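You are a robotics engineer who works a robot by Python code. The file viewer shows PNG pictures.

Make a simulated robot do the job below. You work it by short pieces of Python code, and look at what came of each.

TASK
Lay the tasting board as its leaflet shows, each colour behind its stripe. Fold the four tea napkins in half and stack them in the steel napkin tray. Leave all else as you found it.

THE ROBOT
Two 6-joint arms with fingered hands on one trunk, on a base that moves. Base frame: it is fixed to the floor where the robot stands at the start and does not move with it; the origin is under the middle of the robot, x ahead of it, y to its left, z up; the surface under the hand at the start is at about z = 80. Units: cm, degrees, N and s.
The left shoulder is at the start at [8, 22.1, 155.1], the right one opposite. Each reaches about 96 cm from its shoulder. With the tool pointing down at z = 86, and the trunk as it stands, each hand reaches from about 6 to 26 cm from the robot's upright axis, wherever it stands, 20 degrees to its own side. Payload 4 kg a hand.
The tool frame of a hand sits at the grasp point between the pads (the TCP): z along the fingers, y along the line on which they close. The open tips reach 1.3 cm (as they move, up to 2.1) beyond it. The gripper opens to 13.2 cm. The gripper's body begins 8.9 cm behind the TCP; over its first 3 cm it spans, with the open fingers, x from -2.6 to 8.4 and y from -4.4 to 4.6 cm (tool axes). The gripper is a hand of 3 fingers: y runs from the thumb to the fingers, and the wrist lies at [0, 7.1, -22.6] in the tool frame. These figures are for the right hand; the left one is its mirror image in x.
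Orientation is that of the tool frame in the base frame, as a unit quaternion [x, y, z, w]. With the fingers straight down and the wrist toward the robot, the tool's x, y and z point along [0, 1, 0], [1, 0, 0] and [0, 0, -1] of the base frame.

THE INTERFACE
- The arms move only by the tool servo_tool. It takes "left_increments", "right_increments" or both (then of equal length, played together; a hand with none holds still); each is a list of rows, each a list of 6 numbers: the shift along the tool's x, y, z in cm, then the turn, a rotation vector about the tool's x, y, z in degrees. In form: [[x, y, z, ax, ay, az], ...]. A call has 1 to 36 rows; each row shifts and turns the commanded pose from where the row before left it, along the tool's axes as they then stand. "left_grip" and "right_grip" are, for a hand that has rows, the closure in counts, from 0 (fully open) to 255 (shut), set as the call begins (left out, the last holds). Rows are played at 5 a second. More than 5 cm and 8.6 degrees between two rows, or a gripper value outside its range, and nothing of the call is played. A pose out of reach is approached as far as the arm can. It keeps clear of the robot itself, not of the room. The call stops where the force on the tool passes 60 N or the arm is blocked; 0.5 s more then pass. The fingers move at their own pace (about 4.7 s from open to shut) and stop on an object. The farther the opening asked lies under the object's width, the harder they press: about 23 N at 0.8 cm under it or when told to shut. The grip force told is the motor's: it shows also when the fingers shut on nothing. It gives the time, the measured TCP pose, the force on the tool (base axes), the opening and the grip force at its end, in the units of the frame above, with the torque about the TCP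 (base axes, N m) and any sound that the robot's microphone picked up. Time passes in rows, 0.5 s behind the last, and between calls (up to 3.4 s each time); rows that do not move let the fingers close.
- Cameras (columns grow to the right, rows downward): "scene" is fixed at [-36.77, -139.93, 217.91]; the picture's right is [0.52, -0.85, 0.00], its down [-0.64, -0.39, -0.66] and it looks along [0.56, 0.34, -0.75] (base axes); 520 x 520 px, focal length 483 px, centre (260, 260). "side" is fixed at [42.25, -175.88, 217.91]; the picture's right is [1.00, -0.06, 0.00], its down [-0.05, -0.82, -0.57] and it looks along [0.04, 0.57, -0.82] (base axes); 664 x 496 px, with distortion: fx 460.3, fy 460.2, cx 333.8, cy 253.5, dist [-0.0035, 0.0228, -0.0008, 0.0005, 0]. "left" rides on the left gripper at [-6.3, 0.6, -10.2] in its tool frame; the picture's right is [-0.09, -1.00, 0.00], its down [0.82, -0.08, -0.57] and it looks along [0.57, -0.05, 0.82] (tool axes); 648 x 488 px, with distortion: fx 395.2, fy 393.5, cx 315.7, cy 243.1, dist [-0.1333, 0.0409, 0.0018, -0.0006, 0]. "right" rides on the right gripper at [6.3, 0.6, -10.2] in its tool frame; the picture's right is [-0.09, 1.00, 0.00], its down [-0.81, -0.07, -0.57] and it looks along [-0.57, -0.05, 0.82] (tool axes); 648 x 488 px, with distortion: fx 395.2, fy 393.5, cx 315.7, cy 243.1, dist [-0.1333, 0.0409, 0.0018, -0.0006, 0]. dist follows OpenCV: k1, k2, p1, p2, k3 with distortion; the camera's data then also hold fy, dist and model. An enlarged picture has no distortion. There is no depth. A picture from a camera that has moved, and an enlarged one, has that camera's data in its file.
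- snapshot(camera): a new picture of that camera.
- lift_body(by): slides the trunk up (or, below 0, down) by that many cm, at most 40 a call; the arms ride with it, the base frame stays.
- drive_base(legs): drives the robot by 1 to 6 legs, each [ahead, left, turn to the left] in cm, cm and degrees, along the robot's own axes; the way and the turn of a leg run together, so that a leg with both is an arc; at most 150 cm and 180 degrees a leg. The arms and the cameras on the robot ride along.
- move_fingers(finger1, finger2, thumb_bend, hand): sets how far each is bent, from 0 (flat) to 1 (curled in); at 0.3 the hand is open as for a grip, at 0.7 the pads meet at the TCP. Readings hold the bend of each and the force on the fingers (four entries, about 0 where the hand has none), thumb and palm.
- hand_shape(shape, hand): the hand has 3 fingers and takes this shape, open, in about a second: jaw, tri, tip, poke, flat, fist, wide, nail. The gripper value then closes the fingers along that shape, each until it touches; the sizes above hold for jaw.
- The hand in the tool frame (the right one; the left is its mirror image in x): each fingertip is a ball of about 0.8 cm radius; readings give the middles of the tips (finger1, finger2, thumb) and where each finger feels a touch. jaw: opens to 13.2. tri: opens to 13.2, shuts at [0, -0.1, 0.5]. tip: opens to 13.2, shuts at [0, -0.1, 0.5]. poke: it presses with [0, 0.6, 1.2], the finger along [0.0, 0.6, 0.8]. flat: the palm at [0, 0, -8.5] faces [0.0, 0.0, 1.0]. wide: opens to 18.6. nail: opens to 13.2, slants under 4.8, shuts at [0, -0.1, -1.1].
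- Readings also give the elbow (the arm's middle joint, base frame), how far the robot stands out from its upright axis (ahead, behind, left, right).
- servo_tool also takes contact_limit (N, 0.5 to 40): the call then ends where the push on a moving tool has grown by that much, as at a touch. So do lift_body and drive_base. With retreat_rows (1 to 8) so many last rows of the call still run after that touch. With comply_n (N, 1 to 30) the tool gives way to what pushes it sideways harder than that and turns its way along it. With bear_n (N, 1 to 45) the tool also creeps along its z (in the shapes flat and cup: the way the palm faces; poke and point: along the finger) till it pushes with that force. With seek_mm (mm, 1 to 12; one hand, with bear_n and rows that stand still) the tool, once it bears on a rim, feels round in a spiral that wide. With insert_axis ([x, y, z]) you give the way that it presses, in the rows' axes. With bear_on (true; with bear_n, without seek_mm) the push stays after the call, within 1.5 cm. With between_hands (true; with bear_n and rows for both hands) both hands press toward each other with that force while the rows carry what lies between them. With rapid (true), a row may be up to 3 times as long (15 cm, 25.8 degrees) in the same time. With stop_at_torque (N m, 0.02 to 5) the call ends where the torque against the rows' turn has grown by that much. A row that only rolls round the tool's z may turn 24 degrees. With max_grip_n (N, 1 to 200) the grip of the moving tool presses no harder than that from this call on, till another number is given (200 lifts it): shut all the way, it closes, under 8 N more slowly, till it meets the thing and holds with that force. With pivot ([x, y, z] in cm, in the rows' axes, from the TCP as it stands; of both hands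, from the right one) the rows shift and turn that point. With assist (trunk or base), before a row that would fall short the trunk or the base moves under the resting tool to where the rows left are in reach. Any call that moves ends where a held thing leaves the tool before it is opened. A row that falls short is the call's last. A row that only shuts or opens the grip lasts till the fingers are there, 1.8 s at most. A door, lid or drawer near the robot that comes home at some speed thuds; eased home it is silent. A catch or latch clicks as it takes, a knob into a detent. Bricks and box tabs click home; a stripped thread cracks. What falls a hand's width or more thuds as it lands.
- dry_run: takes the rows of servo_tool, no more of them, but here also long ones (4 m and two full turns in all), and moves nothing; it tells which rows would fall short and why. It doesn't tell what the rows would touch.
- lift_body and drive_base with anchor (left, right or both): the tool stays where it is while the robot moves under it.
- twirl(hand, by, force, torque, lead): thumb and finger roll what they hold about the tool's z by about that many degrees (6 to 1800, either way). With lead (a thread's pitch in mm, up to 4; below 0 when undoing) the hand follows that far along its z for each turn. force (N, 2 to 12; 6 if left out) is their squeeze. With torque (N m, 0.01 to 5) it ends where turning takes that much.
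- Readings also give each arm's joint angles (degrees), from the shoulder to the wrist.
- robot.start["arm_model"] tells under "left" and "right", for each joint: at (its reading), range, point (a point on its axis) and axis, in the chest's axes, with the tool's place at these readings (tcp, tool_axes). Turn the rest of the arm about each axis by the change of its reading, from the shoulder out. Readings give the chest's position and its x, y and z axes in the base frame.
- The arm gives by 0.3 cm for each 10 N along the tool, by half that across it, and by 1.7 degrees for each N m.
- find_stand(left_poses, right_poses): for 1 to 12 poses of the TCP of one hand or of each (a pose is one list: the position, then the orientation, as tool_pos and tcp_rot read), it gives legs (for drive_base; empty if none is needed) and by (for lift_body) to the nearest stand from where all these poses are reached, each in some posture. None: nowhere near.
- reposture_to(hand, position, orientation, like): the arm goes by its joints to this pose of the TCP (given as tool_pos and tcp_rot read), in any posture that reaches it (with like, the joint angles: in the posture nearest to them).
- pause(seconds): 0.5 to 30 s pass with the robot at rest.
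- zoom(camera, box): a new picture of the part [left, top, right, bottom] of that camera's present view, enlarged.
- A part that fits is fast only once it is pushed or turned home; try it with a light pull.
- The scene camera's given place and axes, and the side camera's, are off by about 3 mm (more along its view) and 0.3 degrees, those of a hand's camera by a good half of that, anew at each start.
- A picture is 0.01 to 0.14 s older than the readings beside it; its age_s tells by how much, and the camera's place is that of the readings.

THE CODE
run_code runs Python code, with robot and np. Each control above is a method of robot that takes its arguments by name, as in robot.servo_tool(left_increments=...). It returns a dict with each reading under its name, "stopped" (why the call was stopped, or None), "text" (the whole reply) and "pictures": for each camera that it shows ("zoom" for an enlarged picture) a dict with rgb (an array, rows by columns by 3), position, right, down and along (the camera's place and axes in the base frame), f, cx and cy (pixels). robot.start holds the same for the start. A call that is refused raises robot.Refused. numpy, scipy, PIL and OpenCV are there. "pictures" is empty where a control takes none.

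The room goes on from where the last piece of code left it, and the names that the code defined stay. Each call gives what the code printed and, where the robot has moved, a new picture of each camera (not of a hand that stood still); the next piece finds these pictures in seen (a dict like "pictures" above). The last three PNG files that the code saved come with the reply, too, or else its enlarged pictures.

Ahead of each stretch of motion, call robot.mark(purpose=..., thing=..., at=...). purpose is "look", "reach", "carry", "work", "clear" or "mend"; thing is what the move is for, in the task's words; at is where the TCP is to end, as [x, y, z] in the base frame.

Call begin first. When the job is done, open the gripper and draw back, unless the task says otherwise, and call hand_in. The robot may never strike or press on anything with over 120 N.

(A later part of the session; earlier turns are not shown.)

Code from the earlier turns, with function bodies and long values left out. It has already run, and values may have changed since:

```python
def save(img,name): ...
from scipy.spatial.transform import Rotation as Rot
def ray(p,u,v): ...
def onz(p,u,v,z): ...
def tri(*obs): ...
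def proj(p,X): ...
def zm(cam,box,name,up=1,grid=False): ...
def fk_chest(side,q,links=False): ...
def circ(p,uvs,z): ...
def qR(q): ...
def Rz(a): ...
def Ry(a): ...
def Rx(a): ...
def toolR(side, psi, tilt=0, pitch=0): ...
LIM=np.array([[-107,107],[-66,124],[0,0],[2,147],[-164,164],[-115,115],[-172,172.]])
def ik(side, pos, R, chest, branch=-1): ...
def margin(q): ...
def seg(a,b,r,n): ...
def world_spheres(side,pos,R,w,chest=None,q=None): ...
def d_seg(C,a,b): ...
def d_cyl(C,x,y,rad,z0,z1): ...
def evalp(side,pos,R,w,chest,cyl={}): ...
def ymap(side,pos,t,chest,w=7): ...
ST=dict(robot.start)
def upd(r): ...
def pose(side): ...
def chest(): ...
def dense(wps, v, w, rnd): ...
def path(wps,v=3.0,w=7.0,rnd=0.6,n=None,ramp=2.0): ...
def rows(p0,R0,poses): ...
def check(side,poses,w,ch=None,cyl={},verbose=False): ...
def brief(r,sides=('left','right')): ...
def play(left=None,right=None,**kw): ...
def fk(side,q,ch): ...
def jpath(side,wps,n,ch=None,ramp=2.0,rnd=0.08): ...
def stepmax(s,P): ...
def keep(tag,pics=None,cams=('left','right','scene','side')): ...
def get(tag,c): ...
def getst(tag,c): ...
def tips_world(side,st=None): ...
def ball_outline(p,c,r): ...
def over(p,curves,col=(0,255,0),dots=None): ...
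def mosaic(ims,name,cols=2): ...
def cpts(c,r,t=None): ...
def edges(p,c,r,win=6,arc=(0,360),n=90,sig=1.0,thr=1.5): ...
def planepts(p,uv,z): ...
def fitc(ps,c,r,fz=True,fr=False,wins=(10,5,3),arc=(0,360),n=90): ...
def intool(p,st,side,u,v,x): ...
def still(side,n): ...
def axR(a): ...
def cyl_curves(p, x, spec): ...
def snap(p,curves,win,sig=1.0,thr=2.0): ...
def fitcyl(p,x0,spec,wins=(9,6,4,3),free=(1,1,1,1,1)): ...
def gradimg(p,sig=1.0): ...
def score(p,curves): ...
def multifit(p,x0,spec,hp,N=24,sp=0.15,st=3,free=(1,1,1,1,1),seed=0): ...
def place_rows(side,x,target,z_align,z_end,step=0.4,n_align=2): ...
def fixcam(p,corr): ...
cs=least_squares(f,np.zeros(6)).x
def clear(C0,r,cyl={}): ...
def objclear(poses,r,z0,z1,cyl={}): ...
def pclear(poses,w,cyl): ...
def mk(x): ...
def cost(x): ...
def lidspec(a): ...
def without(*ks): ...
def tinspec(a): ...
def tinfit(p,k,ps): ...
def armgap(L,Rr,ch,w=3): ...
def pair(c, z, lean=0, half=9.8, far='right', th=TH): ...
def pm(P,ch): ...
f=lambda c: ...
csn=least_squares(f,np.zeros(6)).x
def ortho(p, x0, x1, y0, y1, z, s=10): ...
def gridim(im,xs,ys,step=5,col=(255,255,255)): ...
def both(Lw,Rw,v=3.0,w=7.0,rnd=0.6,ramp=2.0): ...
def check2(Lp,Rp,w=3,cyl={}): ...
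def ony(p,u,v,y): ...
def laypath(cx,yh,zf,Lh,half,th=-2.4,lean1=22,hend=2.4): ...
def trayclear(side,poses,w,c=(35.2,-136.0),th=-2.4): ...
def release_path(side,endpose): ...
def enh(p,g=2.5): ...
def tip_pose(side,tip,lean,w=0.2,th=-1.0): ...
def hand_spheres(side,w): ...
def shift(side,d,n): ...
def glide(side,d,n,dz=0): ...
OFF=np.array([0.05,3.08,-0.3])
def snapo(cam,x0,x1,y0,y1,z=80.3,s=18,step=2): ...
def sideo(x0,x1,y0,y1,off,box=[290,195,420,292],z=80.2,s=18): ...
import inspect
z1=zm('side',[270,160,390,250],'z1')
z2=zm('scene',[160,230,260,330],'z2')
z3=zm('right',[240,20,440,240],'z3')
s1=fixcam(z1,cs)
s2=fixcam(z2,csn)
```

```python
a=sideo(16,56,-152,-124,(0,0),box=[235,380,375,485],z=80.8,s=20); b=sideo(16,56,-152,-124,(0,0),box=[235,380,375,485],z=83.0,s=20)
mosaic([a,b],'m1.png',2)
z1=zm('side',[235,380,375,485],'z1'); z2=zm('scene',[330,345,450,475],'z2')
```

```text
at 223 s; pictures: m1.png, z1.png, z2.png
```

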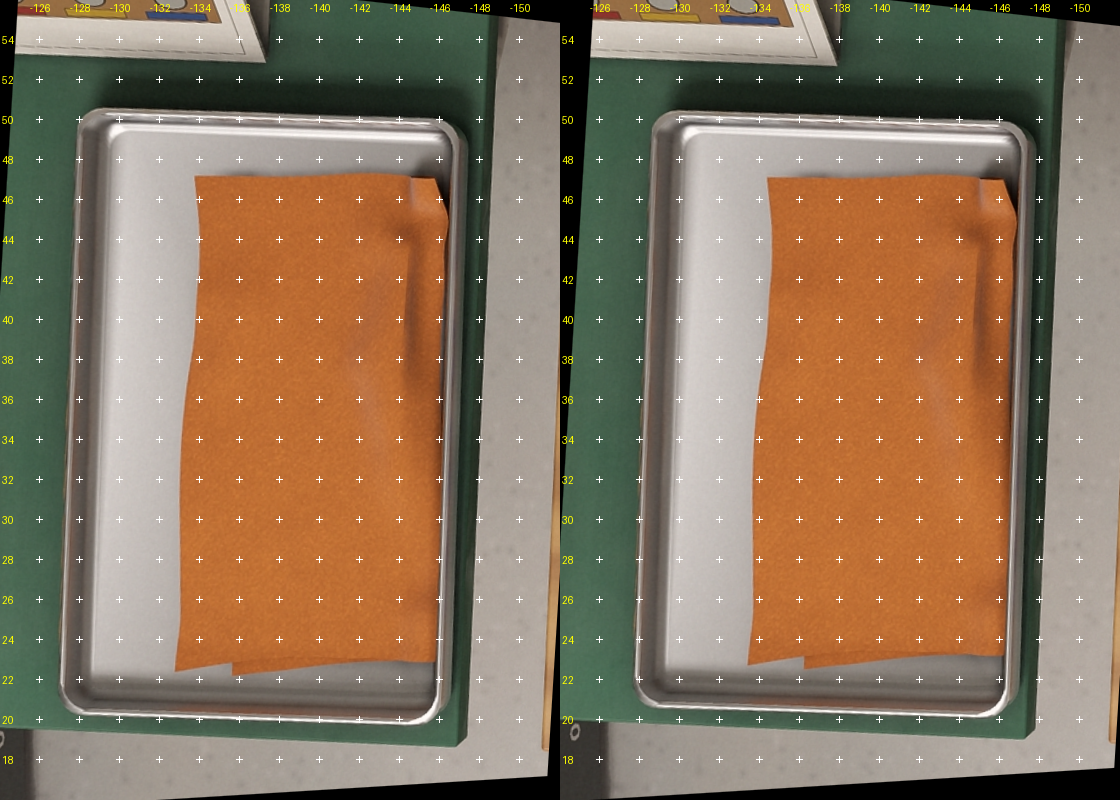

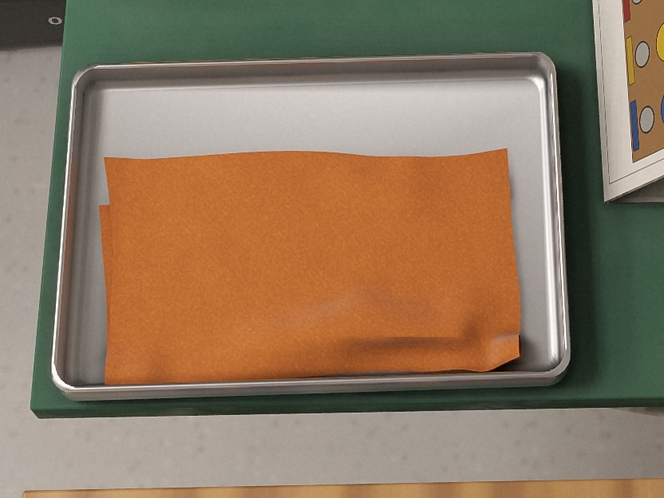

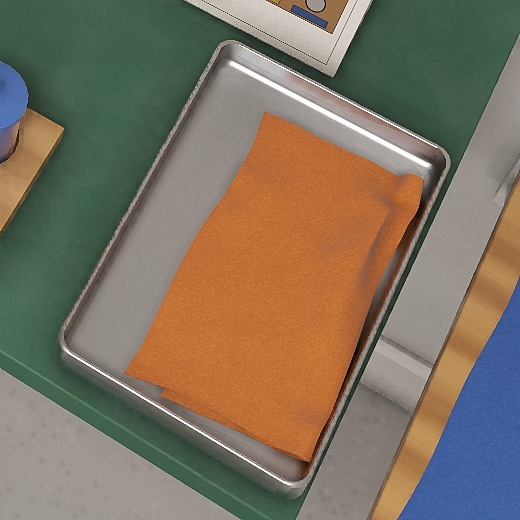

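```python
def lay2(c0,z0,lean0,xc,yh,yf,zt,zf,half,th=-2.4,leanf=10,v=1.9):
    # c0,z0: present middle; yh: where hem touches, yf: final TCP y; zt: TCP z at hem touch
    k=np.tan(np.radians(th))
    W=[pair(c0,z0,lean0,half,th=th),
       pair((xc-k*(yh+2.2-yf)*0,yh+2.2),zt+3.6,lean0-2,half,th=th),
       pair((xc,yh),zt,lean0-3,half,th=th),
       pair((xc+k*(yh-yf)*0.5,yf),zf,leanf,half,th=th)]
    return W
def evalset(Lp,Rp,ch):
    ml=[margin(ik('left',p,R,ch)) for p,R in Lp]; mr=[margin(ik('right',p,R,ch)) for p,R in Rp]
    return round(min(ml),1),int(np.argmin(ml)),round(min(mr),1),round(min(armgap(a,b,ch,1) for a,b in zip(Lp,Rp)),1)
OFFsave=OFF.copy()
for by in (-132,-133.5,-135,-136.5):
  for dxp in (37.0,38.5):
    bx=35-dxp; ch=(bx+0.3,by-0.16,149.08,1.2)
    W=lay2((35,by+4.3),106,15,35.0,-131.6,-142.3,93.3,84.0,9.3)
    Lp,Rp=both([w[0] for w in W],[w[1] for w in W],v=1.9)
    print(by,dxp,evalset(Lp,Rp,ch),trayclear('left',Lp,1,c=(35.3,-137.75)),trayclear('right',Rp,1,c=(35.3,-137.75)))
print(ST['stands out'],ST['trunk travel left (down, up)'])
```

```text
-132 37.0 (np.float64(5.2), 0, np.float64(24.4), np.float64(4.9)) 1.02 1.02
-132 38.5 (np.float64(4.4), 0, np.float64(24.3), np.float64(4.9)) 1.02 1.02
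-133.5 37.0 (np.float64(5.1), 0, np.float64(24.5), np.float64(4.9)) 1.02 1.02
-133.5 38.5 (np.float64(4.4), 0, np.float64(24.4), np.float64(4.9)) 1.02 1.02
-135 37.0 (np.float64(5.1), 0, np.float64(24.6), np.float64(4.9)) 1.02 1.02
-135 38.5 (np.float64(4.3), 0, np.float64(24.4), np.float64(4.9)) 1.02 1.02
-136.5 37.0 (np.float64(5.0), 0, np.float64(24.6), np.float64(4.9)) 1.02 1.02
-136.5 38.5 (np.float64(4.3), 0, np.float64(24.5), np.float64(4.9)) 1.02 1.02
[55.0, 29.0, 34.0, 31.0] [-74.3, 9.7]
at 223 s; pictures: none, as the robot has not moved
```

```python
print(LIM)
for cz in (149.08,151.8):
  for by in (-132,-135):
    bx=35-36.9; ch=(bx+0.3,by-0.16,cz,1.2)
    W=lay2((35,by+4.3),106,15,35.0,-131.6,-142.3,93.3,84.0,9.3)
    Lp,Rp=both([w[0] for w in W],[w[1] for w in W],v=1.9)
    print(cz,by,evalset(Lp,Rp,ch),[round(float(margin(ik('left',p,R,ch)))) for p,R in Lp])
    print(np.round(ik('left',*Lp[0],ch)),np.round(ik('left',*Lp[-1],ch)),np.round(ik('right',*Rp[-1],ch)))
# reach for the purple napkin with the higher trunk
for cz in (149.08,151.8):
    ch=(8,-56,cz,1.2)
    for x in (52.5,65):
        print(cz,x,margin(ik('left',np.array([x,-46,81.4]),toolR('left',86,0,-0.7),ch)),margin(ik('right',np.array([x,-47,81.4]),toolR('right',-94,0,-0.7),ch)))
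```

```text
[[-107.  107.]
 [ -66.  124.]
 [   0.    0.]
 [   2.  147.]
 [-164.  164.]
 [-115.  115.]
 [-172.  172.]]
149.08 -132 (np.float64(5.2), 0, np.float64(24.4), np.float64(4.9)) [5, 8, 12, 15, 18, 21, 23, 26, 29, 32, 36, 36, 35, 34, 34, 33, 33]
[ -40.  -11.    0.  138.   21. -110.  137.] [-56.  -4.   0.  94.  19. -66. 139.] [  1.  -1.   0.  86.  50. -85.  88.]
149.08 -135 (np.float64(5.2), 0, np.float64(24.6), np.float64(4.9)) [5, 8, 11, 14, 16, 18, 21, 24, 27, 30, 33, 36, 39, 38, 37, 37, 36]
[ -40.  -11.    0.  138.   21. -110.  137.] [-54.  -8.   0.  97.  21. -67. 136.] [ -4.  -0.   0.  86.  50. -81.  91.]
151.8 -132 (np.float64(10.3), 0, np.float64(27.3), np.float64(4.9)) [10, 13, 16, 19, 22, 24, 27, 31, 34, 37, 38, 37, 37, 36, 36, 35, 35]
[ -40.  -13.    0.  135.   21. -105.  135.] [-56.  -3.   0.  88.  20. -62. 137.] [  1.   0.   0.  80.  51. -82.  84.]
151.8 -135 (np.float64(10.2), 0, np.float64(27.5), np.float64(4.9)) [10, 13, 15, 17, 20, 22, 25, 28, 31, 34, 37, 41, 40, 40, 39, 38, 38]
[ -40.  -14.    0.  135.   21. -105.  135.] [-54.  -7.   0.  92.  21. -63. 134.] [ -4.   1.   0.  80.  51. -78.  87.]
149.08 52.5 32.953607910127175 48.0946361684815
149.08 65 31.739671291757546 16.765494513291202
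151.8 52.5 36.69066686140131 43.898862553365156
151.8 65 21.93384130034172 -99
at 223 s; pictures: none, as the robot has not moved
```

```python
robot.mark(purpose='carry',thing='white tea napkin',at=[25.7,-142.0,84.0])
C=pair((44.7,-70.0),105.8,14,9.3,th=-2.4)
Lp,Rp=both([pose('left'),C[0]],[pose('right'),C[1]],v=1.2,ramp=1)
print(len(Lp)); r=play(Lp,Rp)
r=upd(robot.drive_base(legs=[[-11.0,-58.6,0]])); brief(r)
```

```text
4
t 223.9 stopped: None
left [35.44, -69.64, 105.83] F [1.6, 0.6, 0.2] T [-0.08, -0.04, 0.0] w 0.65 g 22.9 q [-40.3, -11.4, 0.0, 139.1, 21.6, -110.3, 137.1]
right [54.05, -70.38, 105.82] F [-2.1, -0.3, 0.6] T [-0.02, -0.02, -0.02] w 0.43 g 23.0 q [-19.0, 6.4, 0.0, 113.6, 48.3, -91.2, 126.8]
chest [8.02, -74.43, 149.08] [7.73, -74.26, 1.2] []
t 227.7 stopped: None
left [25.97, -127.21, 105.74] F [1.4, -0.1, 0.8] T [0.03, -0.07, 0.02] w 0.65 g 22.9 q [-40.0, -11.6, 0.0, 139.1, 21.9, -110.0, 137.2]
right [44.59, -127.75, 105.81] F [-1.6, -1.3, 0.7] T [0.13, 0.04, 0.04] w 0.43 g 23.4 q [-19.1, 6.5, 0.0, 113.5, 48.2, -91.5, 126.9]
chest [-1.37, -132.26, 149.08] [-1.85, -132.38, 1.9] []
at 228 s; pictures: scene, right, left, side
```

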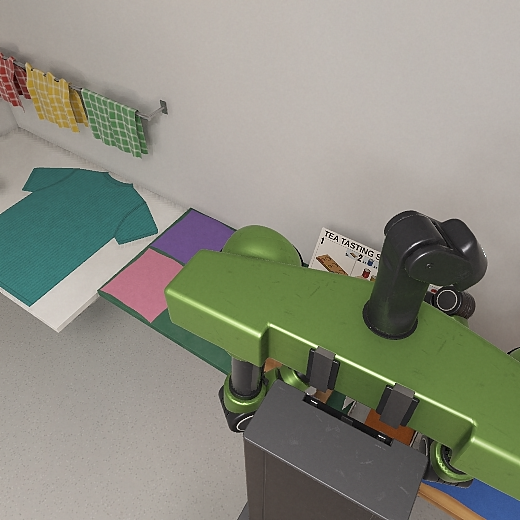

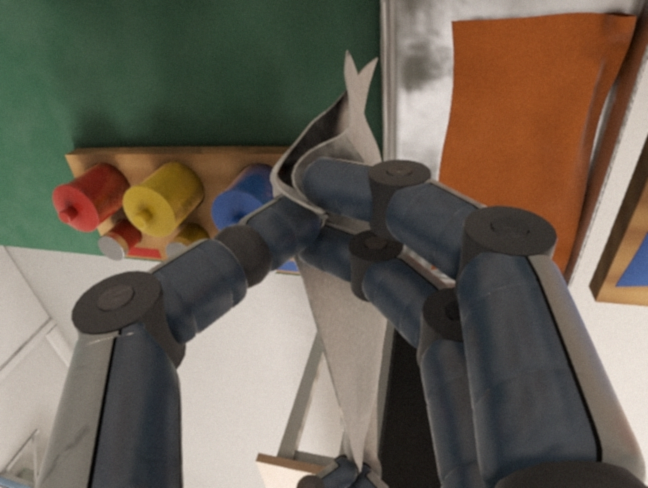

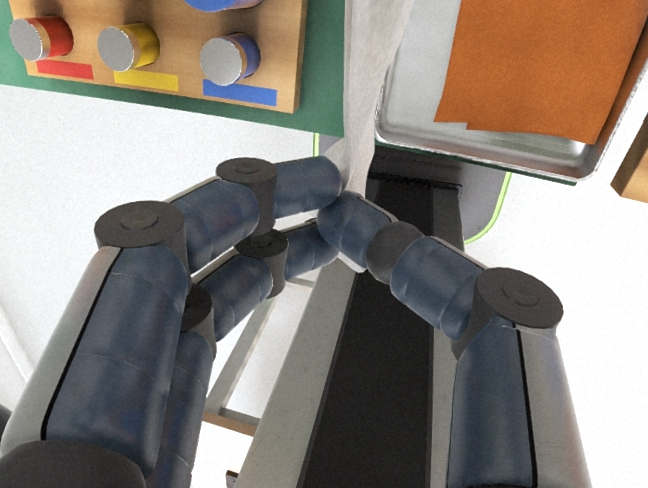

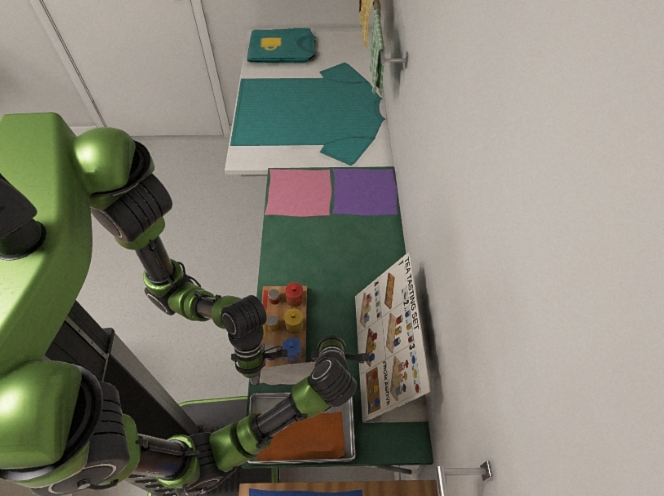

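```python
a=snapo('left',16,56,-152,-112,z=80.8,s=14); b=snapo('right',16,56,-152,-112,z=80.8,s=14)
a2=snapo('left',16,56,-152,-112,z=83,s=14); b2=snapo('right',16,56,-152,-112,z=83,s=14)
mosaic([a,b,a2,b2],'m1.png',2)
pl=seen['left']; pr=seen['right']
print('blue tin',onz(pl,223,62,85.9),'yellow tin',onz(pl,117,48,85.9),'board corner',onz(pl,294,112,82.25))
print('orange near hem corner',onz(pl,434,121,80.9),'far hem corner',onz(pr,453,20,80.9))
```

```text
blue tin [  26.53 -115.01   85.9 ] yellow tin [  27.04 -105.19   85.9 ] board corner [  22.11 -119.91   82.25]
orange near hem corner [  22.69 -132.08   80.9 ] far hem corner [  47.46 -133.17   80.9 ]
at 229 s; pictures: m1.png
```

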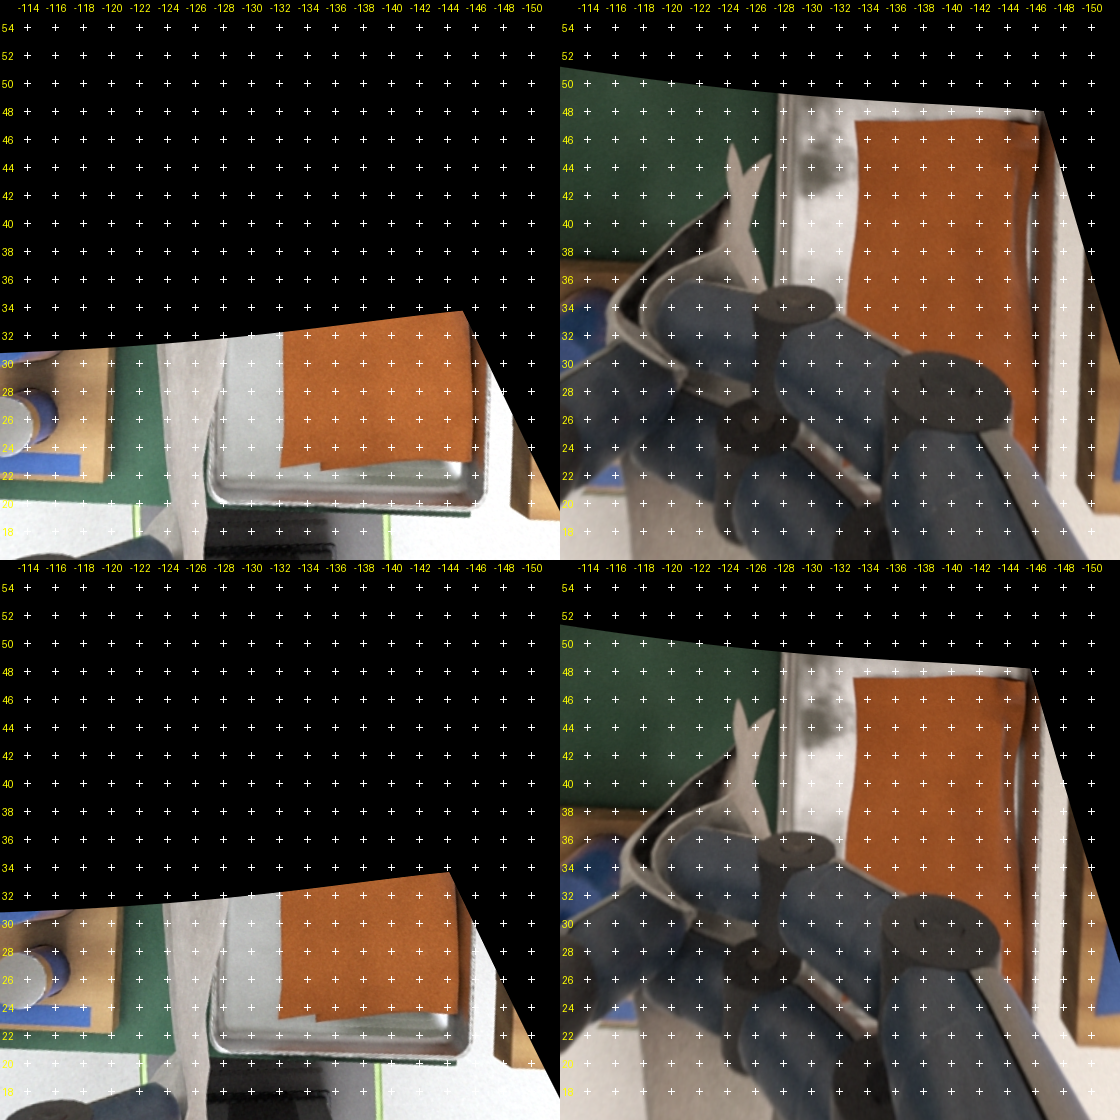

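```python
OFF=np.array([0.25,3.05,-0.3])+[0.1,0.62,0]
TC=(35.45,-136.95)
def lay3(xc,yh,yf,zt,zf,half,th=-2.4,leanf=10,v=1.9):
    k=np.tan(np.radians(th))
    W=[pair((xc-k*(yh+1.5-yf)+0,yh+1.5),zt+4.3,13,half,th=th),
       pair((xc-k*(yh-yf),yh),zt,12,half,th=th),
       pair((xc,yf),zf,leanf,half,th=th)]
    return both([pose('left')]+[w[0] for w in W],[pose('right')]+[w[1] for w in W],v=v,rnd=0.8,ramp=2.5)
Lp,Rp=lay3(34.95,-131.7,-141.6,93.2,83.9,9.3)
check2(Lp,Rp,w=1)
print(trayclear('left',Lp,1,c=TC),trayclear('right',Rp,1,c=TC))
print([np.round((a[0]+b[0])/2,1).tolist() for a,b in zip(Lp,Rp)])
for s,P in (('left',Lp),('right',Rp)):
    p0,R0=P[-1]
    for w in (2.5,3,3.5,4):
        print(s,w,[trayclear(s,[(p0+d,R0)],w,c=TC) for d in ([0,0,0],[0,0,0.3],[0,-0.05,0.55],[0,-0.9,1.9],[0,-1.8,3.3])])
```

```text
left 17 rows; joint margin 6.0 at 0; clearance 23.6 (leaf) at 16; max dq 4
right 17 rows; joint margin 23.9 at 0; clearance 8.9 (leaf) at 13; max dq 3
arm gap 4.9 (np.float64(1.83), np.float64(0.38)) (np.float64(1.84), np.float64(0.38))
0.88 0.88
[[35.3, -127.6, 105.4], [35.3, -127.9, 104.4], [35.3, -128.5, 102.6], [35.4, -129.1, 100.9], [35.4, -129.7, 99.1], [35.4, -130.2, 97.4], [35.4, -130.9, 95.7], [35.4, -131.6, 94.0], [35.3, -132.6, 92.5], [35.3, -133.8, 91.2], [35.2, -135.2, 89.9], [35.2, -136.5, 88.7], [35.1, -137.8, 87.4], [35.1, -139.2, 86.2], [35.0, -140.5, 84.9], [35.0, -141.3, 84.2], [35.0, -141.6, 83.9]]
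left 2.5 [0.46, 0.72, 0.94, 1.51, 2.34]
left 3 [0.34, 0.62, 0.84, 1.32, 2.24]
left 3.5 [0.31, 0.55, 0.68, 1.14, 2.17]
left 4 [0.19, 0.38, 0.53, 0.97, 2.1]
right 2.5 [0.46, 0.72, 0.94, 1.51, 2.34]
right 3 [0.34, 0.62, 0.84, 1.32, 2.24]
right 3.5 [0.31, 0.55, 0.68, 1.14, 2.17]
right 4 [0.19, 0.38, 0.53, 0.97, 2.1]
at 229 s; pictures: none, as the robot has not moved
```

```python
Lp,Rp=lay3(34.95,-131.55,-141.45,93.2,83.9,9.3)
robot.mark(purpose='carry',thing='white tea napkin',at=[float(x) for x in np.round(Lp[-1][0],1)])
r=play(Lp,Rp)
a=snapo('left',16,56,-152,-122,z=81.2,s=18); b=snapo('right',16,56,-152,-122,z=81.2,s=18)
mosaic([a,b],'m1.png',2)
```

```text
t 234.0 stopped: None
left [25.65, -141.25, 83.92] F [1.3, 0.5, 0.8] T [-0.06, -0.03, 0.02] w 0.62 g 23.0 q [-56.4, -5.4, 0.0, 95.1, 19.2, -66.6, 138.4]
right [44.22, -141.98, 83.95] F [-1.9, -1.1, 0.0] T [0.17, -0.03, -0.01] w 0.43 g 22.6 q [-0.4, -1.5, 0.0, 86.9, 50.5, -83.6, 89.1]
chest [-1.41, -132.63, 149.08] [-1.85, -132.42, 1.9] []
at 234 s; pictures: scene, right, left, side, m1.png
```

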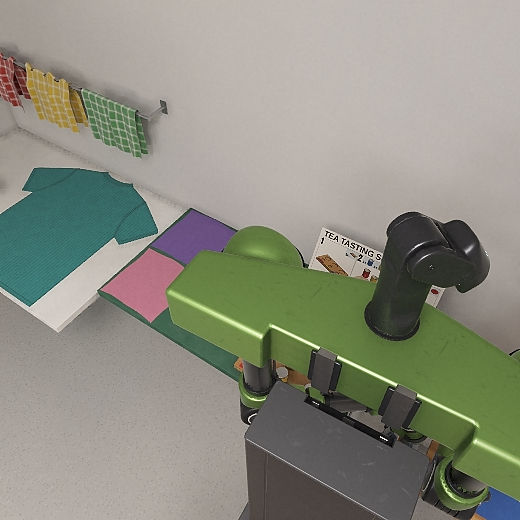

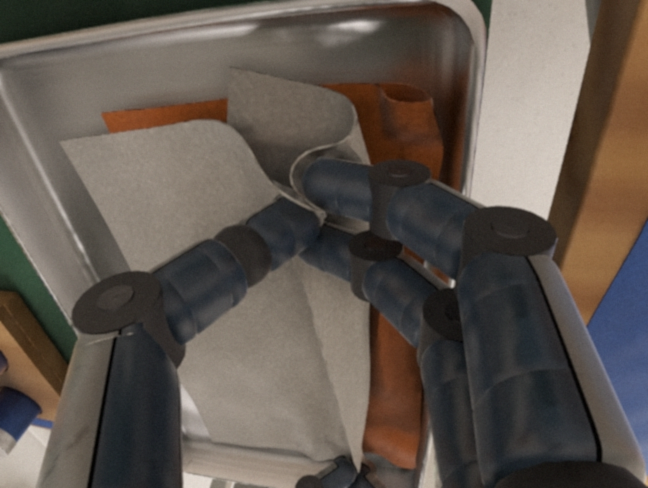

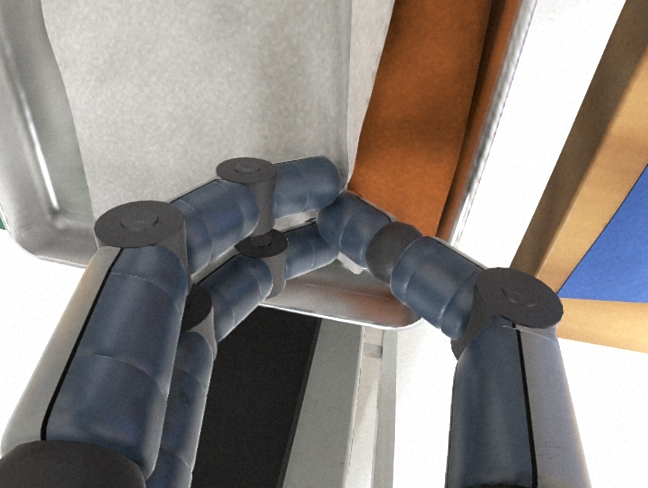

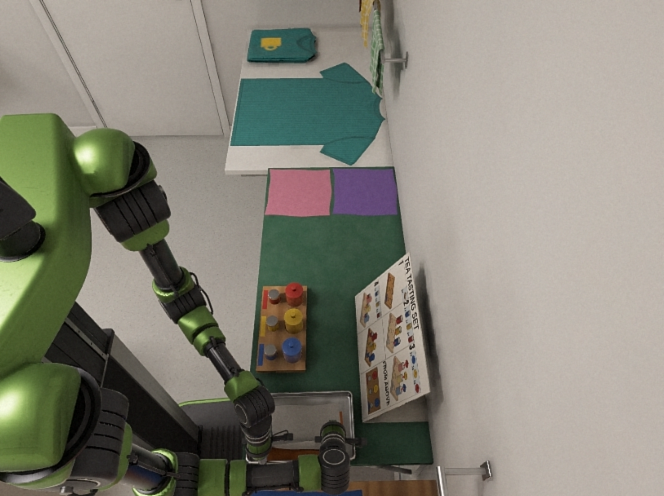

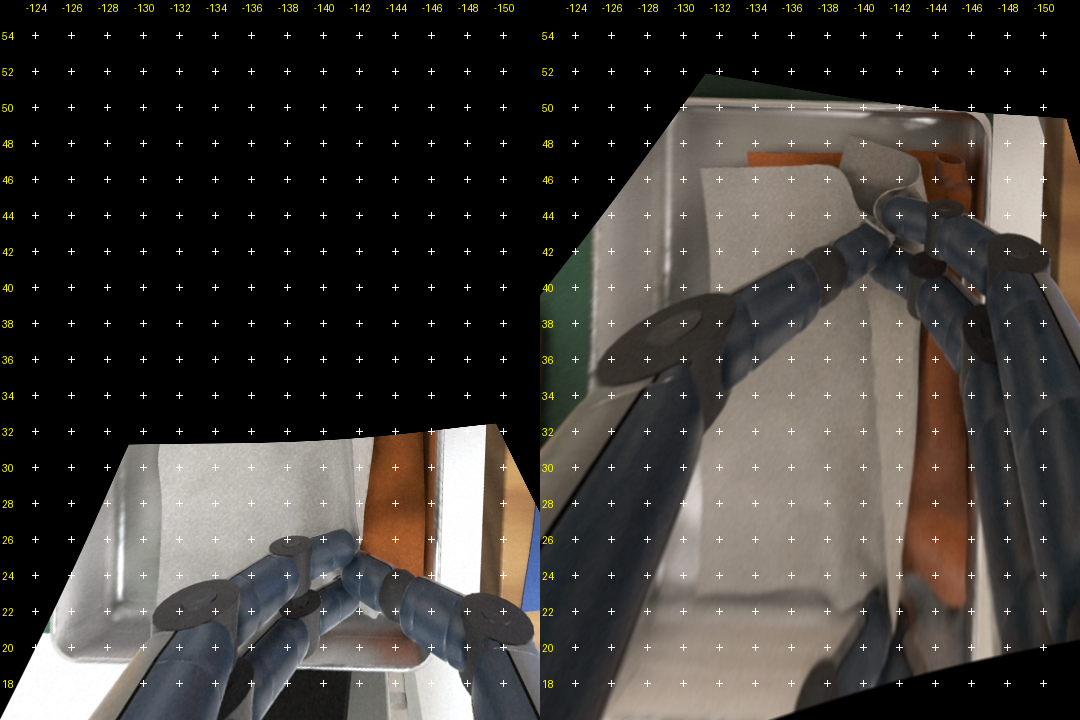

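```python
ch=chest(); print(ch)
for y,z in ((-145,96),(-144.5,93.5),(-140,89),(-134.4,83.9)):
    out=[]
    for lean in (15,8,0,-5,-10,-15):
        P=pair((35,y),z,lean,9.3,th=-2.4)
        out.append((lean,round(float(margin(ik('left',*P[0],ch)))),round(float(margin(ik('right',*P[1],ch)))),round(float(armgap(P[0],P[1],ch,1)),1)))
    print(y,z,out)
z3=zm('right',[180,40,440,240],'z3')
```

```text
(-1.41, -132.63, 149.08, np.float64(1.85093531574208))
-145 96 [(15, 24, 15, 1.2), (8, 26, 15, 1.6), (0, 30, 15, 2.1), (-5, 33, 14, 2.4), (-10, 32, 14, 2.5), (-15, 32, 13, 2.6)]
-144.5 93.5 [(15, 25, 18, 2.0), (8, 28, 18, 2.7), (0, 33, 18, 3.2), (-5, 36, 18, 3.5), (-10, 35, 18, 3.7), (-15, 35, 17, 3.9)]
-140 89 [(15, 30, 27, 4.9), (8, 35, 28, 4.9), (0, 39, 28, 4.9), (-5, 38, 28, 4.9), (-10, 38, 28, 4.9), (-15, 39, 27, 4.9)]
-134.4 83.9 [(15, 39, 40, 4.9), (8, 44, 40, 4.9), (0, 43, 40, 4.9), (-5, 43, 40, 4.9), (-10, 44, 39, 4.9), (-15, 45, 38, 4.9)]
at 234 s; pictures: z3.png
```

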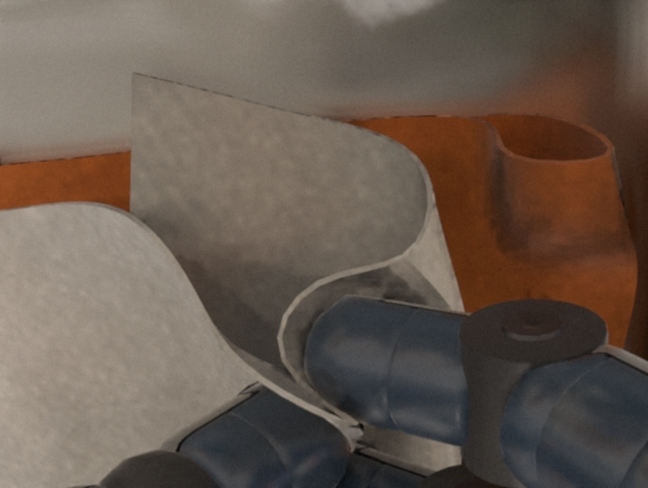

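```python
A=pair((34.95,-142.4),89,3,9.3,th=-2.4); B=pair((34.9,-145.0),96.0,-12,9.3,th=-2.4)
Lp,Rp=both([pose('left'),A[0],B[0]],[pose('right'),A[1],B[1]],v=1.6,w=4,rnd=0.8,ramp=2.5)
check2(Lp,Rp,w=1)
d=robot.dry_run(left_increments=rows(*pose('left'),Lp),right_increments=rows(*pose('right'),Rp)); print(d['text'])
```

```text
left 11 rows; joint margin 31.5 at 10; clearance 23.7 (leaf) at 0; max dq 3
right 11 rows; joint margin 13.7 at 10; clearance 9.2 (leaf) at 0; max dq 3
arm gap 2.6 (np.float64(1.47), np.float64(2.94)) (np.float64(1.46), np.float64(2.94))
every row is in reach
left fingertips at the last pose, as now bent (base frame): [[26.8, -144.6, 95.9], [24.4, -144.8, 95.8], [25.5, -145.5, 96.2]]
right fingertips at the last pose, as now bent (base frame): [[45.4, -145.8, 95.9], [43.0, -145.4, 95.6], [44.3, -144.6, 95.7]]
at 234 s; pictures: scene, side
```

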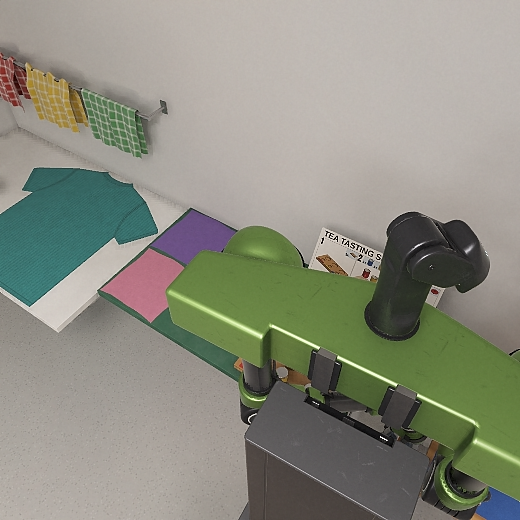

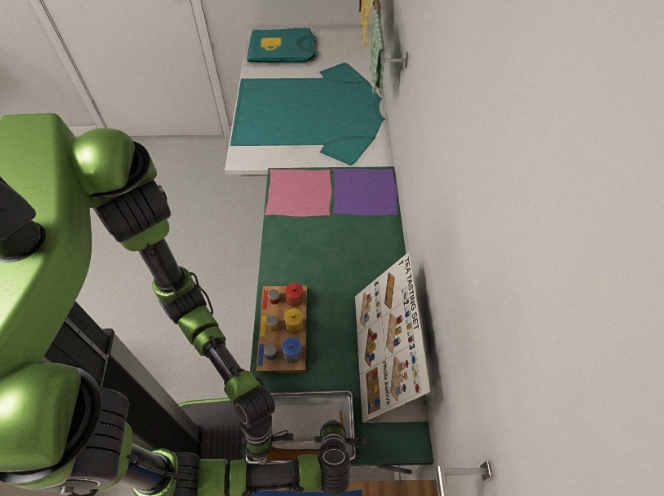

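```python
robot.mark(purpose='mend',thing='white tea napkin (lower half landed slack)',at=[float(x) for x in np.round(B[0][0],1)])
r=play(Lp,Rp)
z3=zm('right',[200,10,500,240],'z3'); z4=zm('left',[200,0,500,300],'z4')
```

```text
t 236.7 stopped: None
left [25.63, -144.52, 95.99] F [2.0, 0.9, -1.0] T [-0.17, 0.04, 0.02] w 0.59 g 22.8 q [-49.7, -11.3, 0.0, 116.0, 37.3, -67.2, 132.3]
right [44.25, -145.31, 96.05] F [-0.6, 0.5, -0.7] T [-0.09, 0.22, 0.0] w 0.43 g 22.8 q [-8.7, 0.6, 0.0, 109.3, 27.8, -101.6, 110.9]
chest [-1.41, -132.61, 149.08] [-1.85, -132.42, 1.9] []
at 237 s; pictures: scene, right, left, side, z3.png, z4.png
```

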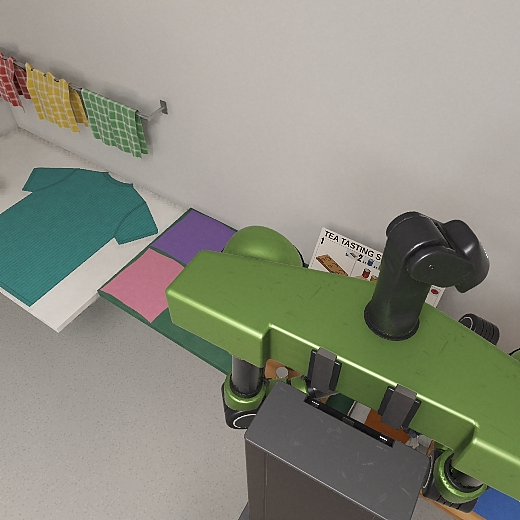

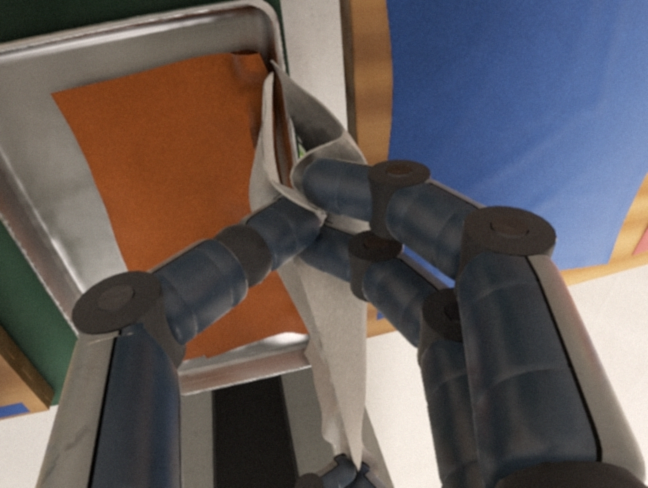

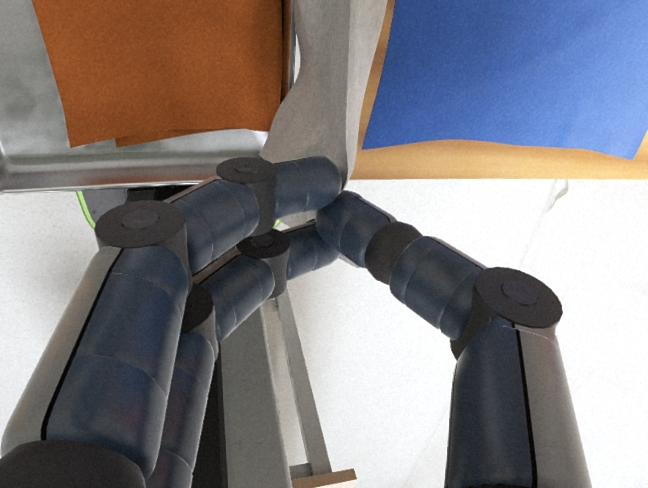

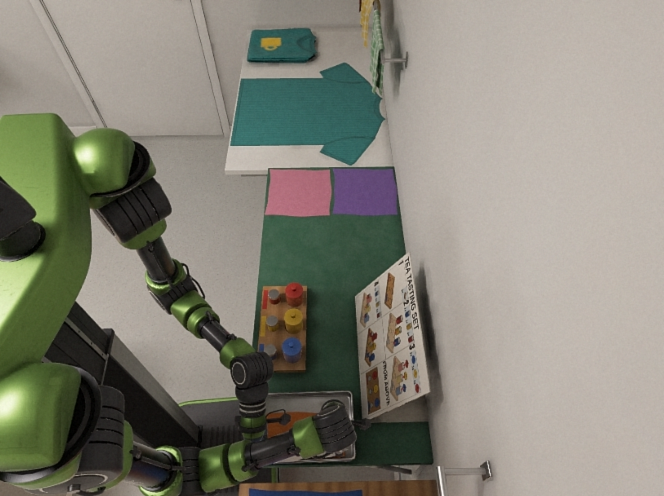

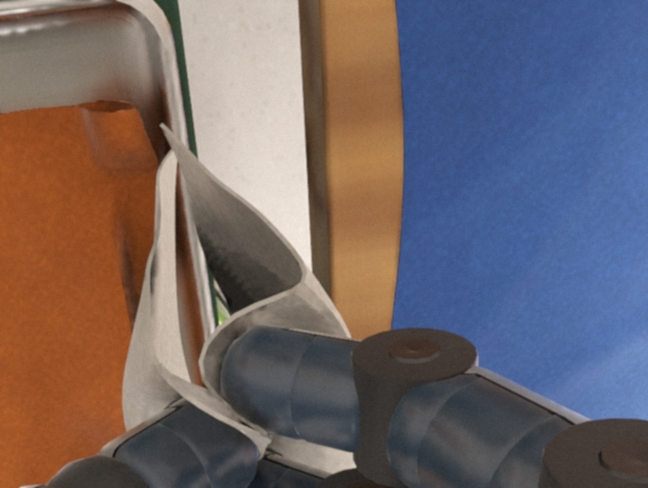

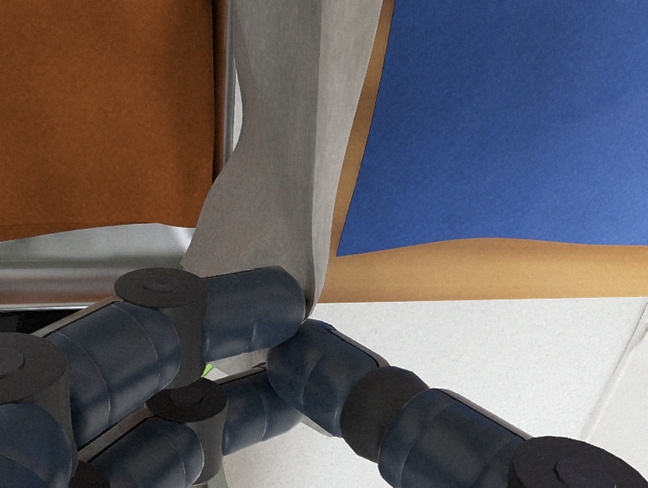

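```python
for uv in [(232,10),(243,120),(215,180),(183,262)]: print(uv,np.round(onz(z4,*uv,83.4),1))
for uv in [(175,150),(158,220),(125,400)]: print(uv,np.round(onz(z3,*uv,84),1))
print('short far corner',[np.round(onz(z3,162,125,z),1) for z in (87,88,89)])
print('short half edge',[np.round(onz(z4,*uv,86.5),1) for uv in [(385,5),(345,200)]])
pr=seen['right']
for uv in [(307,345),(322,440),(337,455)]: print(uv,np.round(onz(pr,*uv,83.4),1))
```

```text
(232, 10) [  31.  -146.    83.4]
(243, 120) [  27.8 -146.4   83.4]
(215, 180) [  25.7 -145.4   83.4]
(183, 262) [  22.5 -144.1   83.4]
(175, 150) [  46.4 -146.2   84. ]
(158, 220) [  44.7 -145.4   84. ]
(125, 400) [  39.4 -143.2   84. ]
short far corner [array([  47.5, -145.8,   87. ]), array([  47.7, -145.7,   88. ]), array([  47.9, -145.6,   89. ])]
short half edge [array([  31.4, -149.9,   86.5]), array([  25.8, -149.4,   86.5])]
(307, 345) [  23.9 -144.5   83.4]
(322, 440) [   7.1 -143.7   83.4]
(337, 455) [   2.5 -145.    83.4]
at 237 s; pictures: none, as the robot has not moved
```

```python
W=[pair((34.9,-144.5),94.6,-12,9.3,th=-2.4),pair((34.95,-141.6),92.6,-12,9.3,th=-2.4),pair((35.2,-133.7),83.9,-12,9.3,th=-2.4)]
Lp,Rp=both([pose('left')]+[w[0] for w in W],[pose('right')]+[w[1] for w in W],v=1.6,rnd=0.6,ramp=2)
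check2(Lp,Rp,w=1); print(trayclear('left',Lp,1,c=TC),trayclear('right',Rp,1,c=TC))
r=play(Lp,Rp)
a=snapo('left',16,56,-152,-122,z=81.2,s=18); b=snapo('right',16,56,-152,-122,z=81.2,s=18)
mosaic([a,b],'m1.png',2)
```

```text
left 13 rows; joint margin 31.9 at 0; clearance 22.5 (leaf) at 12; max dq 3
right 13 rows; joint margin 14.2 at 0; clearance 6.6 (leaf) at 12; max dq 3
arm gap 2.9 (np.float64(1.52), np.float64(0.21)) (np.float64(1.53), np.float64(0.14))
1.95 1.95
t 240.3 stopped: None
left [25.94, -133.23, 83.92] F [1.9, 0.5, -0.4] T [-0.09, 0.06, 0.02] w 0.34 g 23.1 q [-30.9, -21.1, 0.0, 103.7, 51.2, -64.2, 100.9]
right [44.49, -134.08, 83.87] F [-0.6, 0.0, 0.1] T [0.01, 0.15, 0.04] w 0.43 g 23.0 q [-24.1, 5.3, 0.0, 83.3, 25.2, -75.8, 114.9]
chest [-1.43, -132.54, 149.08] [-1.85, -132.42, 1.9] []
at 240 s; pictures: scene, right, left, side, m1.png
```

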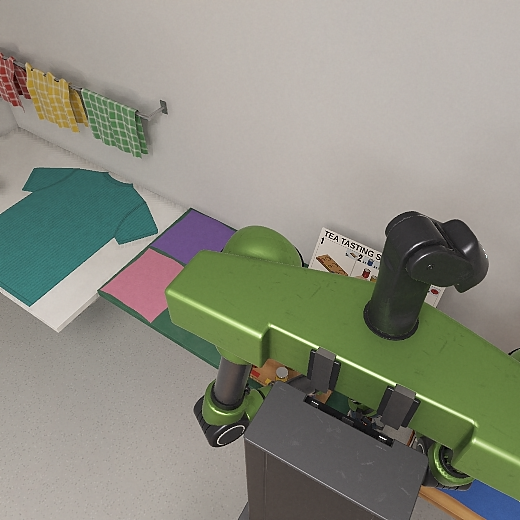

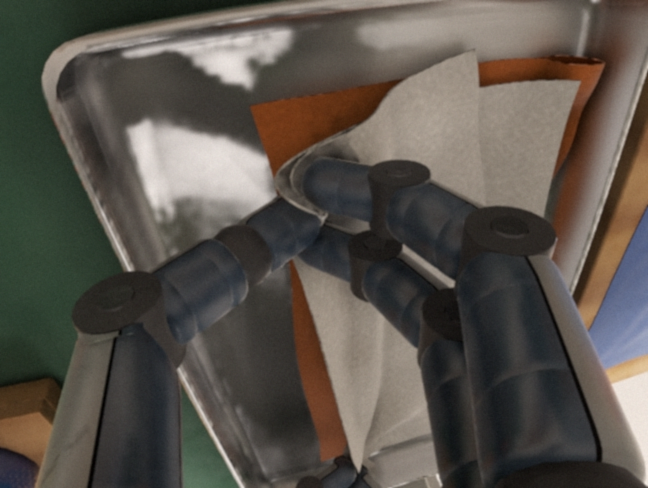

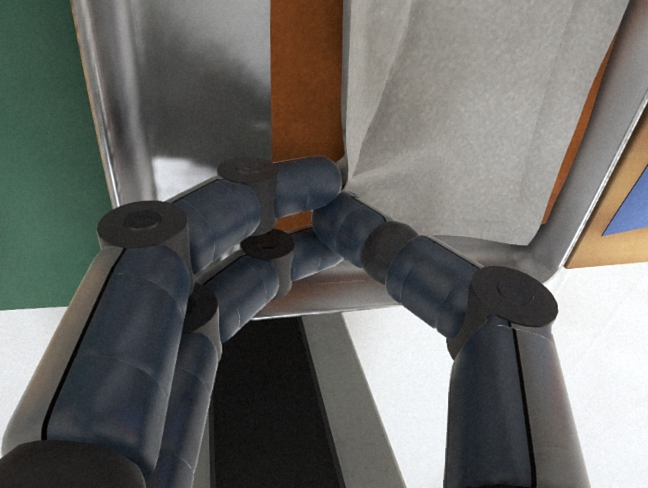

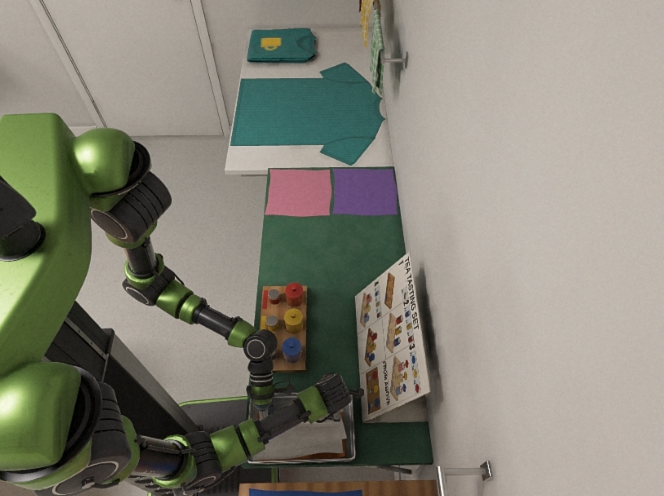

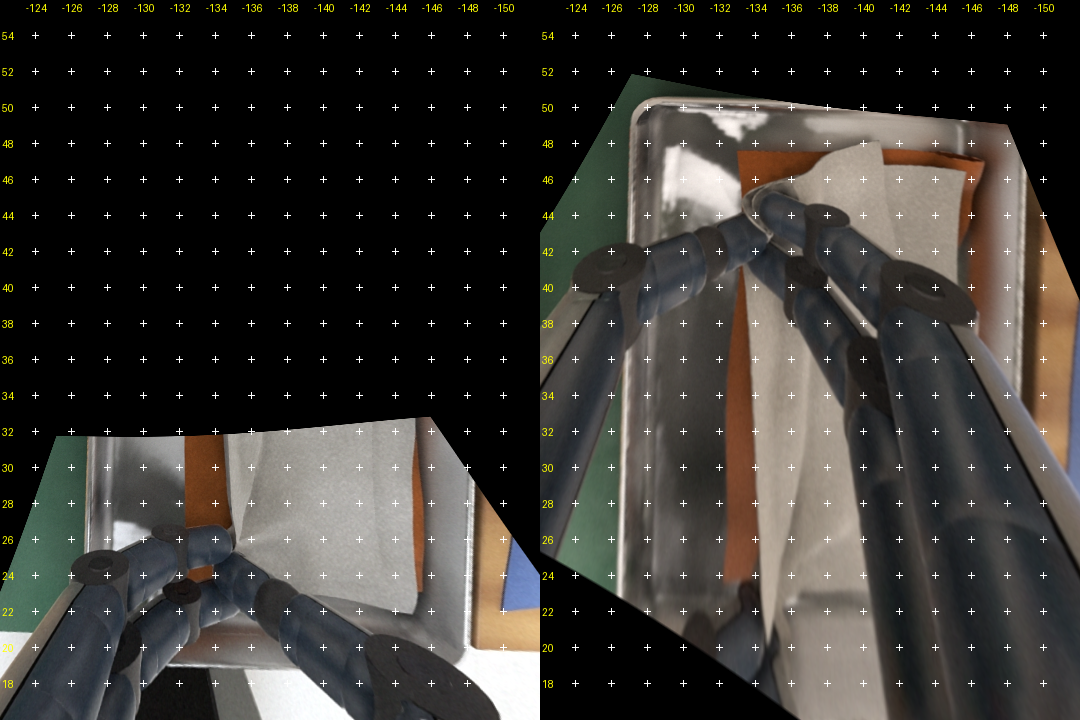

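```python
OFFnow=OFF.copy(); OFF=np.array([0.25,3.05,-0.3])
for bx,by in ((-2,-56),(-2,-59),(-2,-62),(1,-62),(-2,-65),(1,-65)):
    ch=(bx+0.4,by-0.15,149.08,1.5); out=[]
    for z in (81.4,96):
        P=pair((36.1,-44.2),z,0,9.7,th=-3.5)
        eL=evalp('left',*P[0],4,ch); eR=evalp('right',*P[1],4,ch)
        out.append((z,round(float(eL[0])),round(float(eL[1]),1),eL[2],round(float(eR[0])),round(float(eR[1]),1),eR[2],round(float(armgap(P[0],P[1],ch,4)),1)))
    print(bx,by,out)
OFF=OFFnow
z1=zm('side',[215,140,415,290],'z1'); z2=zm('scene',[20,190,240,410],'z2')
```

```text
-2 -56 [(81.4, 35, 40.5, 'railL', 43, 21.4, 'wall', 5.7), (96, 16, 35.9, 'railL', 36, 21.4, 'wall', 5.7)]
-2 -59 [(81.4, 30, 40.4, 'railL', 39, 21.4, 'wall', 5.7), (96, 11, 36.1, 'railL', 38, 21.4, 'wall', 5.7)]
-2 -62 [(81.4, 25, 40.2, 'railL', 33, 21.4, 'wall', 5.7), (96, 6, 36.1, 'railL', 40, 21.4, 'wall', 5.7)]
1 -62 [(81.4, 25, 40.1, 'railL', 40, 21.4, 'wall', 5.7), (96, 7, 36.1, 'railL', 37, 21.4, 'wall', 5.7)]
-2 -65 [(81.4, 20, 40.0, 'railL', 25, 21.4, 'wall', 5.7), (96, 1, 36.1, 'railL', 39, 21.4, 'wall', 5.7)]
1 -65 [(81.4, 19, 39.9, 'railL', 34, 21.4, 'wall', 5.7), (96, 1, 36.1, 'railL', 36, 21.4, 'wall', 5.7)]
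at 240 s; pictures: z1.png, z2.png
```

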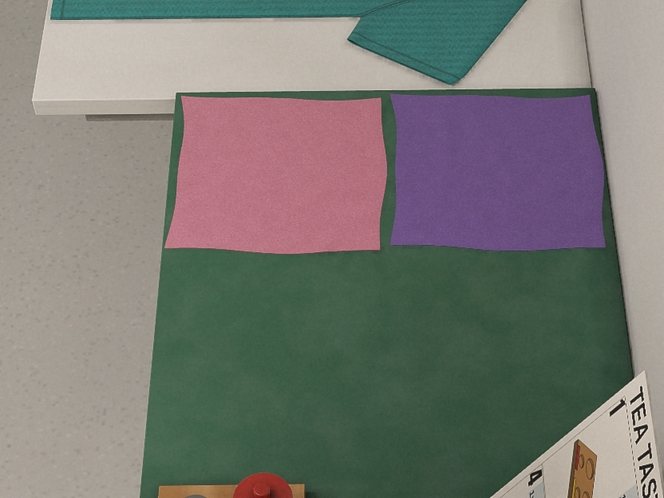

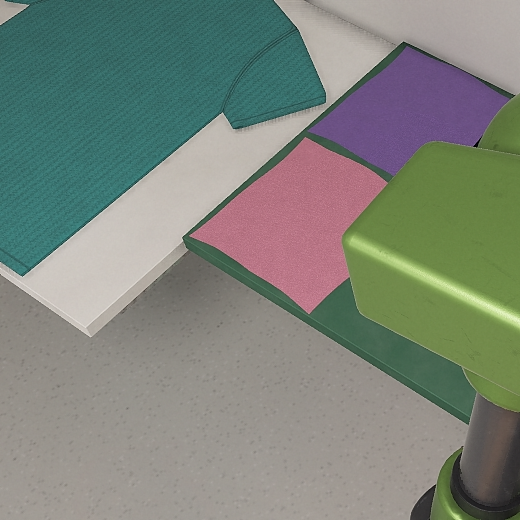

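```python
pl=seen['left']; p0,R0=pose('left')
def camat(pl,p0,R0,p1,R1):
    q=dict(pl); q.pop('_g',None); M=R1@R0.T
    q['position']=p1+M@(np.array(pl['position'])-p0)
    for k in ('right','down','along'): q[k]=M@np.array(pl[k])
    return q
q=camat(pl,p0,R0,np.array([35.21,-69.54,103.35]),Rot.from_quat([0.022,0.991,0.131,0.005]).as_matrix())
for uv in [(0,345),(68,293),(92,240),(85,190),(608,348),(615,380),(645,430),(560,368)]:
    print(uv,[np.round(onz(q,*uv,z),0).tolist() for z in (0,6,40,76)])
print('base seen now'); 
for uv in [(80,195),(92,228)]: pass
ps=fixcam(robot.snapshot(camera='side')['pictures']['side'],cs)
for uv in [(180,403),(246,401),(186,400)]: print(uv,[np.round(onz(ps,*uv,z),0).tolist() for z in (10,20,25)])
```

```text
(0, 345) [[-178.0, 182.0, -0.0], [-166.0, 169.0, 6.0], [-100.0, 93.0, 40.0], [-31.0, 12.0, 76.0]]
(68, 293) [[-100.0, 88.0, 0.0], [-92.0, 80.0, 6.0], [-50.0, 32.0, 40.0], [-5.0, -19.0, 76.0]]
(92, 240) [[-59.0, 58.0, -0.0], [-54.0, 51.0, 6.0], [-24.0, 12.0, 40.0], [8.0, -29.0, 76.0]]
(85, 190) [[-33.0, 54.0, 0.0], [-29.0, 47.0, 6.0], [-7.0, 9.0, 40.0], [17.0, -30.0, 76.0]]
(608, 348) [[-58.0, -156.0, 0.0], [-53.0, -152.0, 6.0], [-23.0, -127.0, 40.0], [8.0, -100.0, 76.0]]
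(615, 380) [[-74.0, -166.0, 0.0], [-67.0, -161.0, 6.0], [-33.0, -133.0, 40.0], [3.0, -103.0, 76.0]]
(645, 430) [[-99.0, -191.0, 0.0], [-91.0, -184.0, 6.0], [-49.0, -149.0, 40.0], [-5.0, -111.0, 76.0]]
(560, 368) [[-73.0, -145.0, -0.0], [-67.0, -141.0, 6.0], [-33.0, -119.0, 40.0], [4.0, -96.0, 76.0]]
base seen now
(180, 403) [[-23.0, -105.0, 10.0], [-20.0, -109.0, 20.0], [-18.0, -110.0, 25.0]]
(246, 401) [[7.0, -106.0, 10.0], [9.0, -110.0, 20.0], [9.0, -111.0, 25.0]]
(186, 400) [[-20.0, -104.0, 10.0], [-17.0, -108.0, 20.0], [-16.0, -109.0, 25.0]]
at 240 s; pictures: none, as the robot has not moved
```

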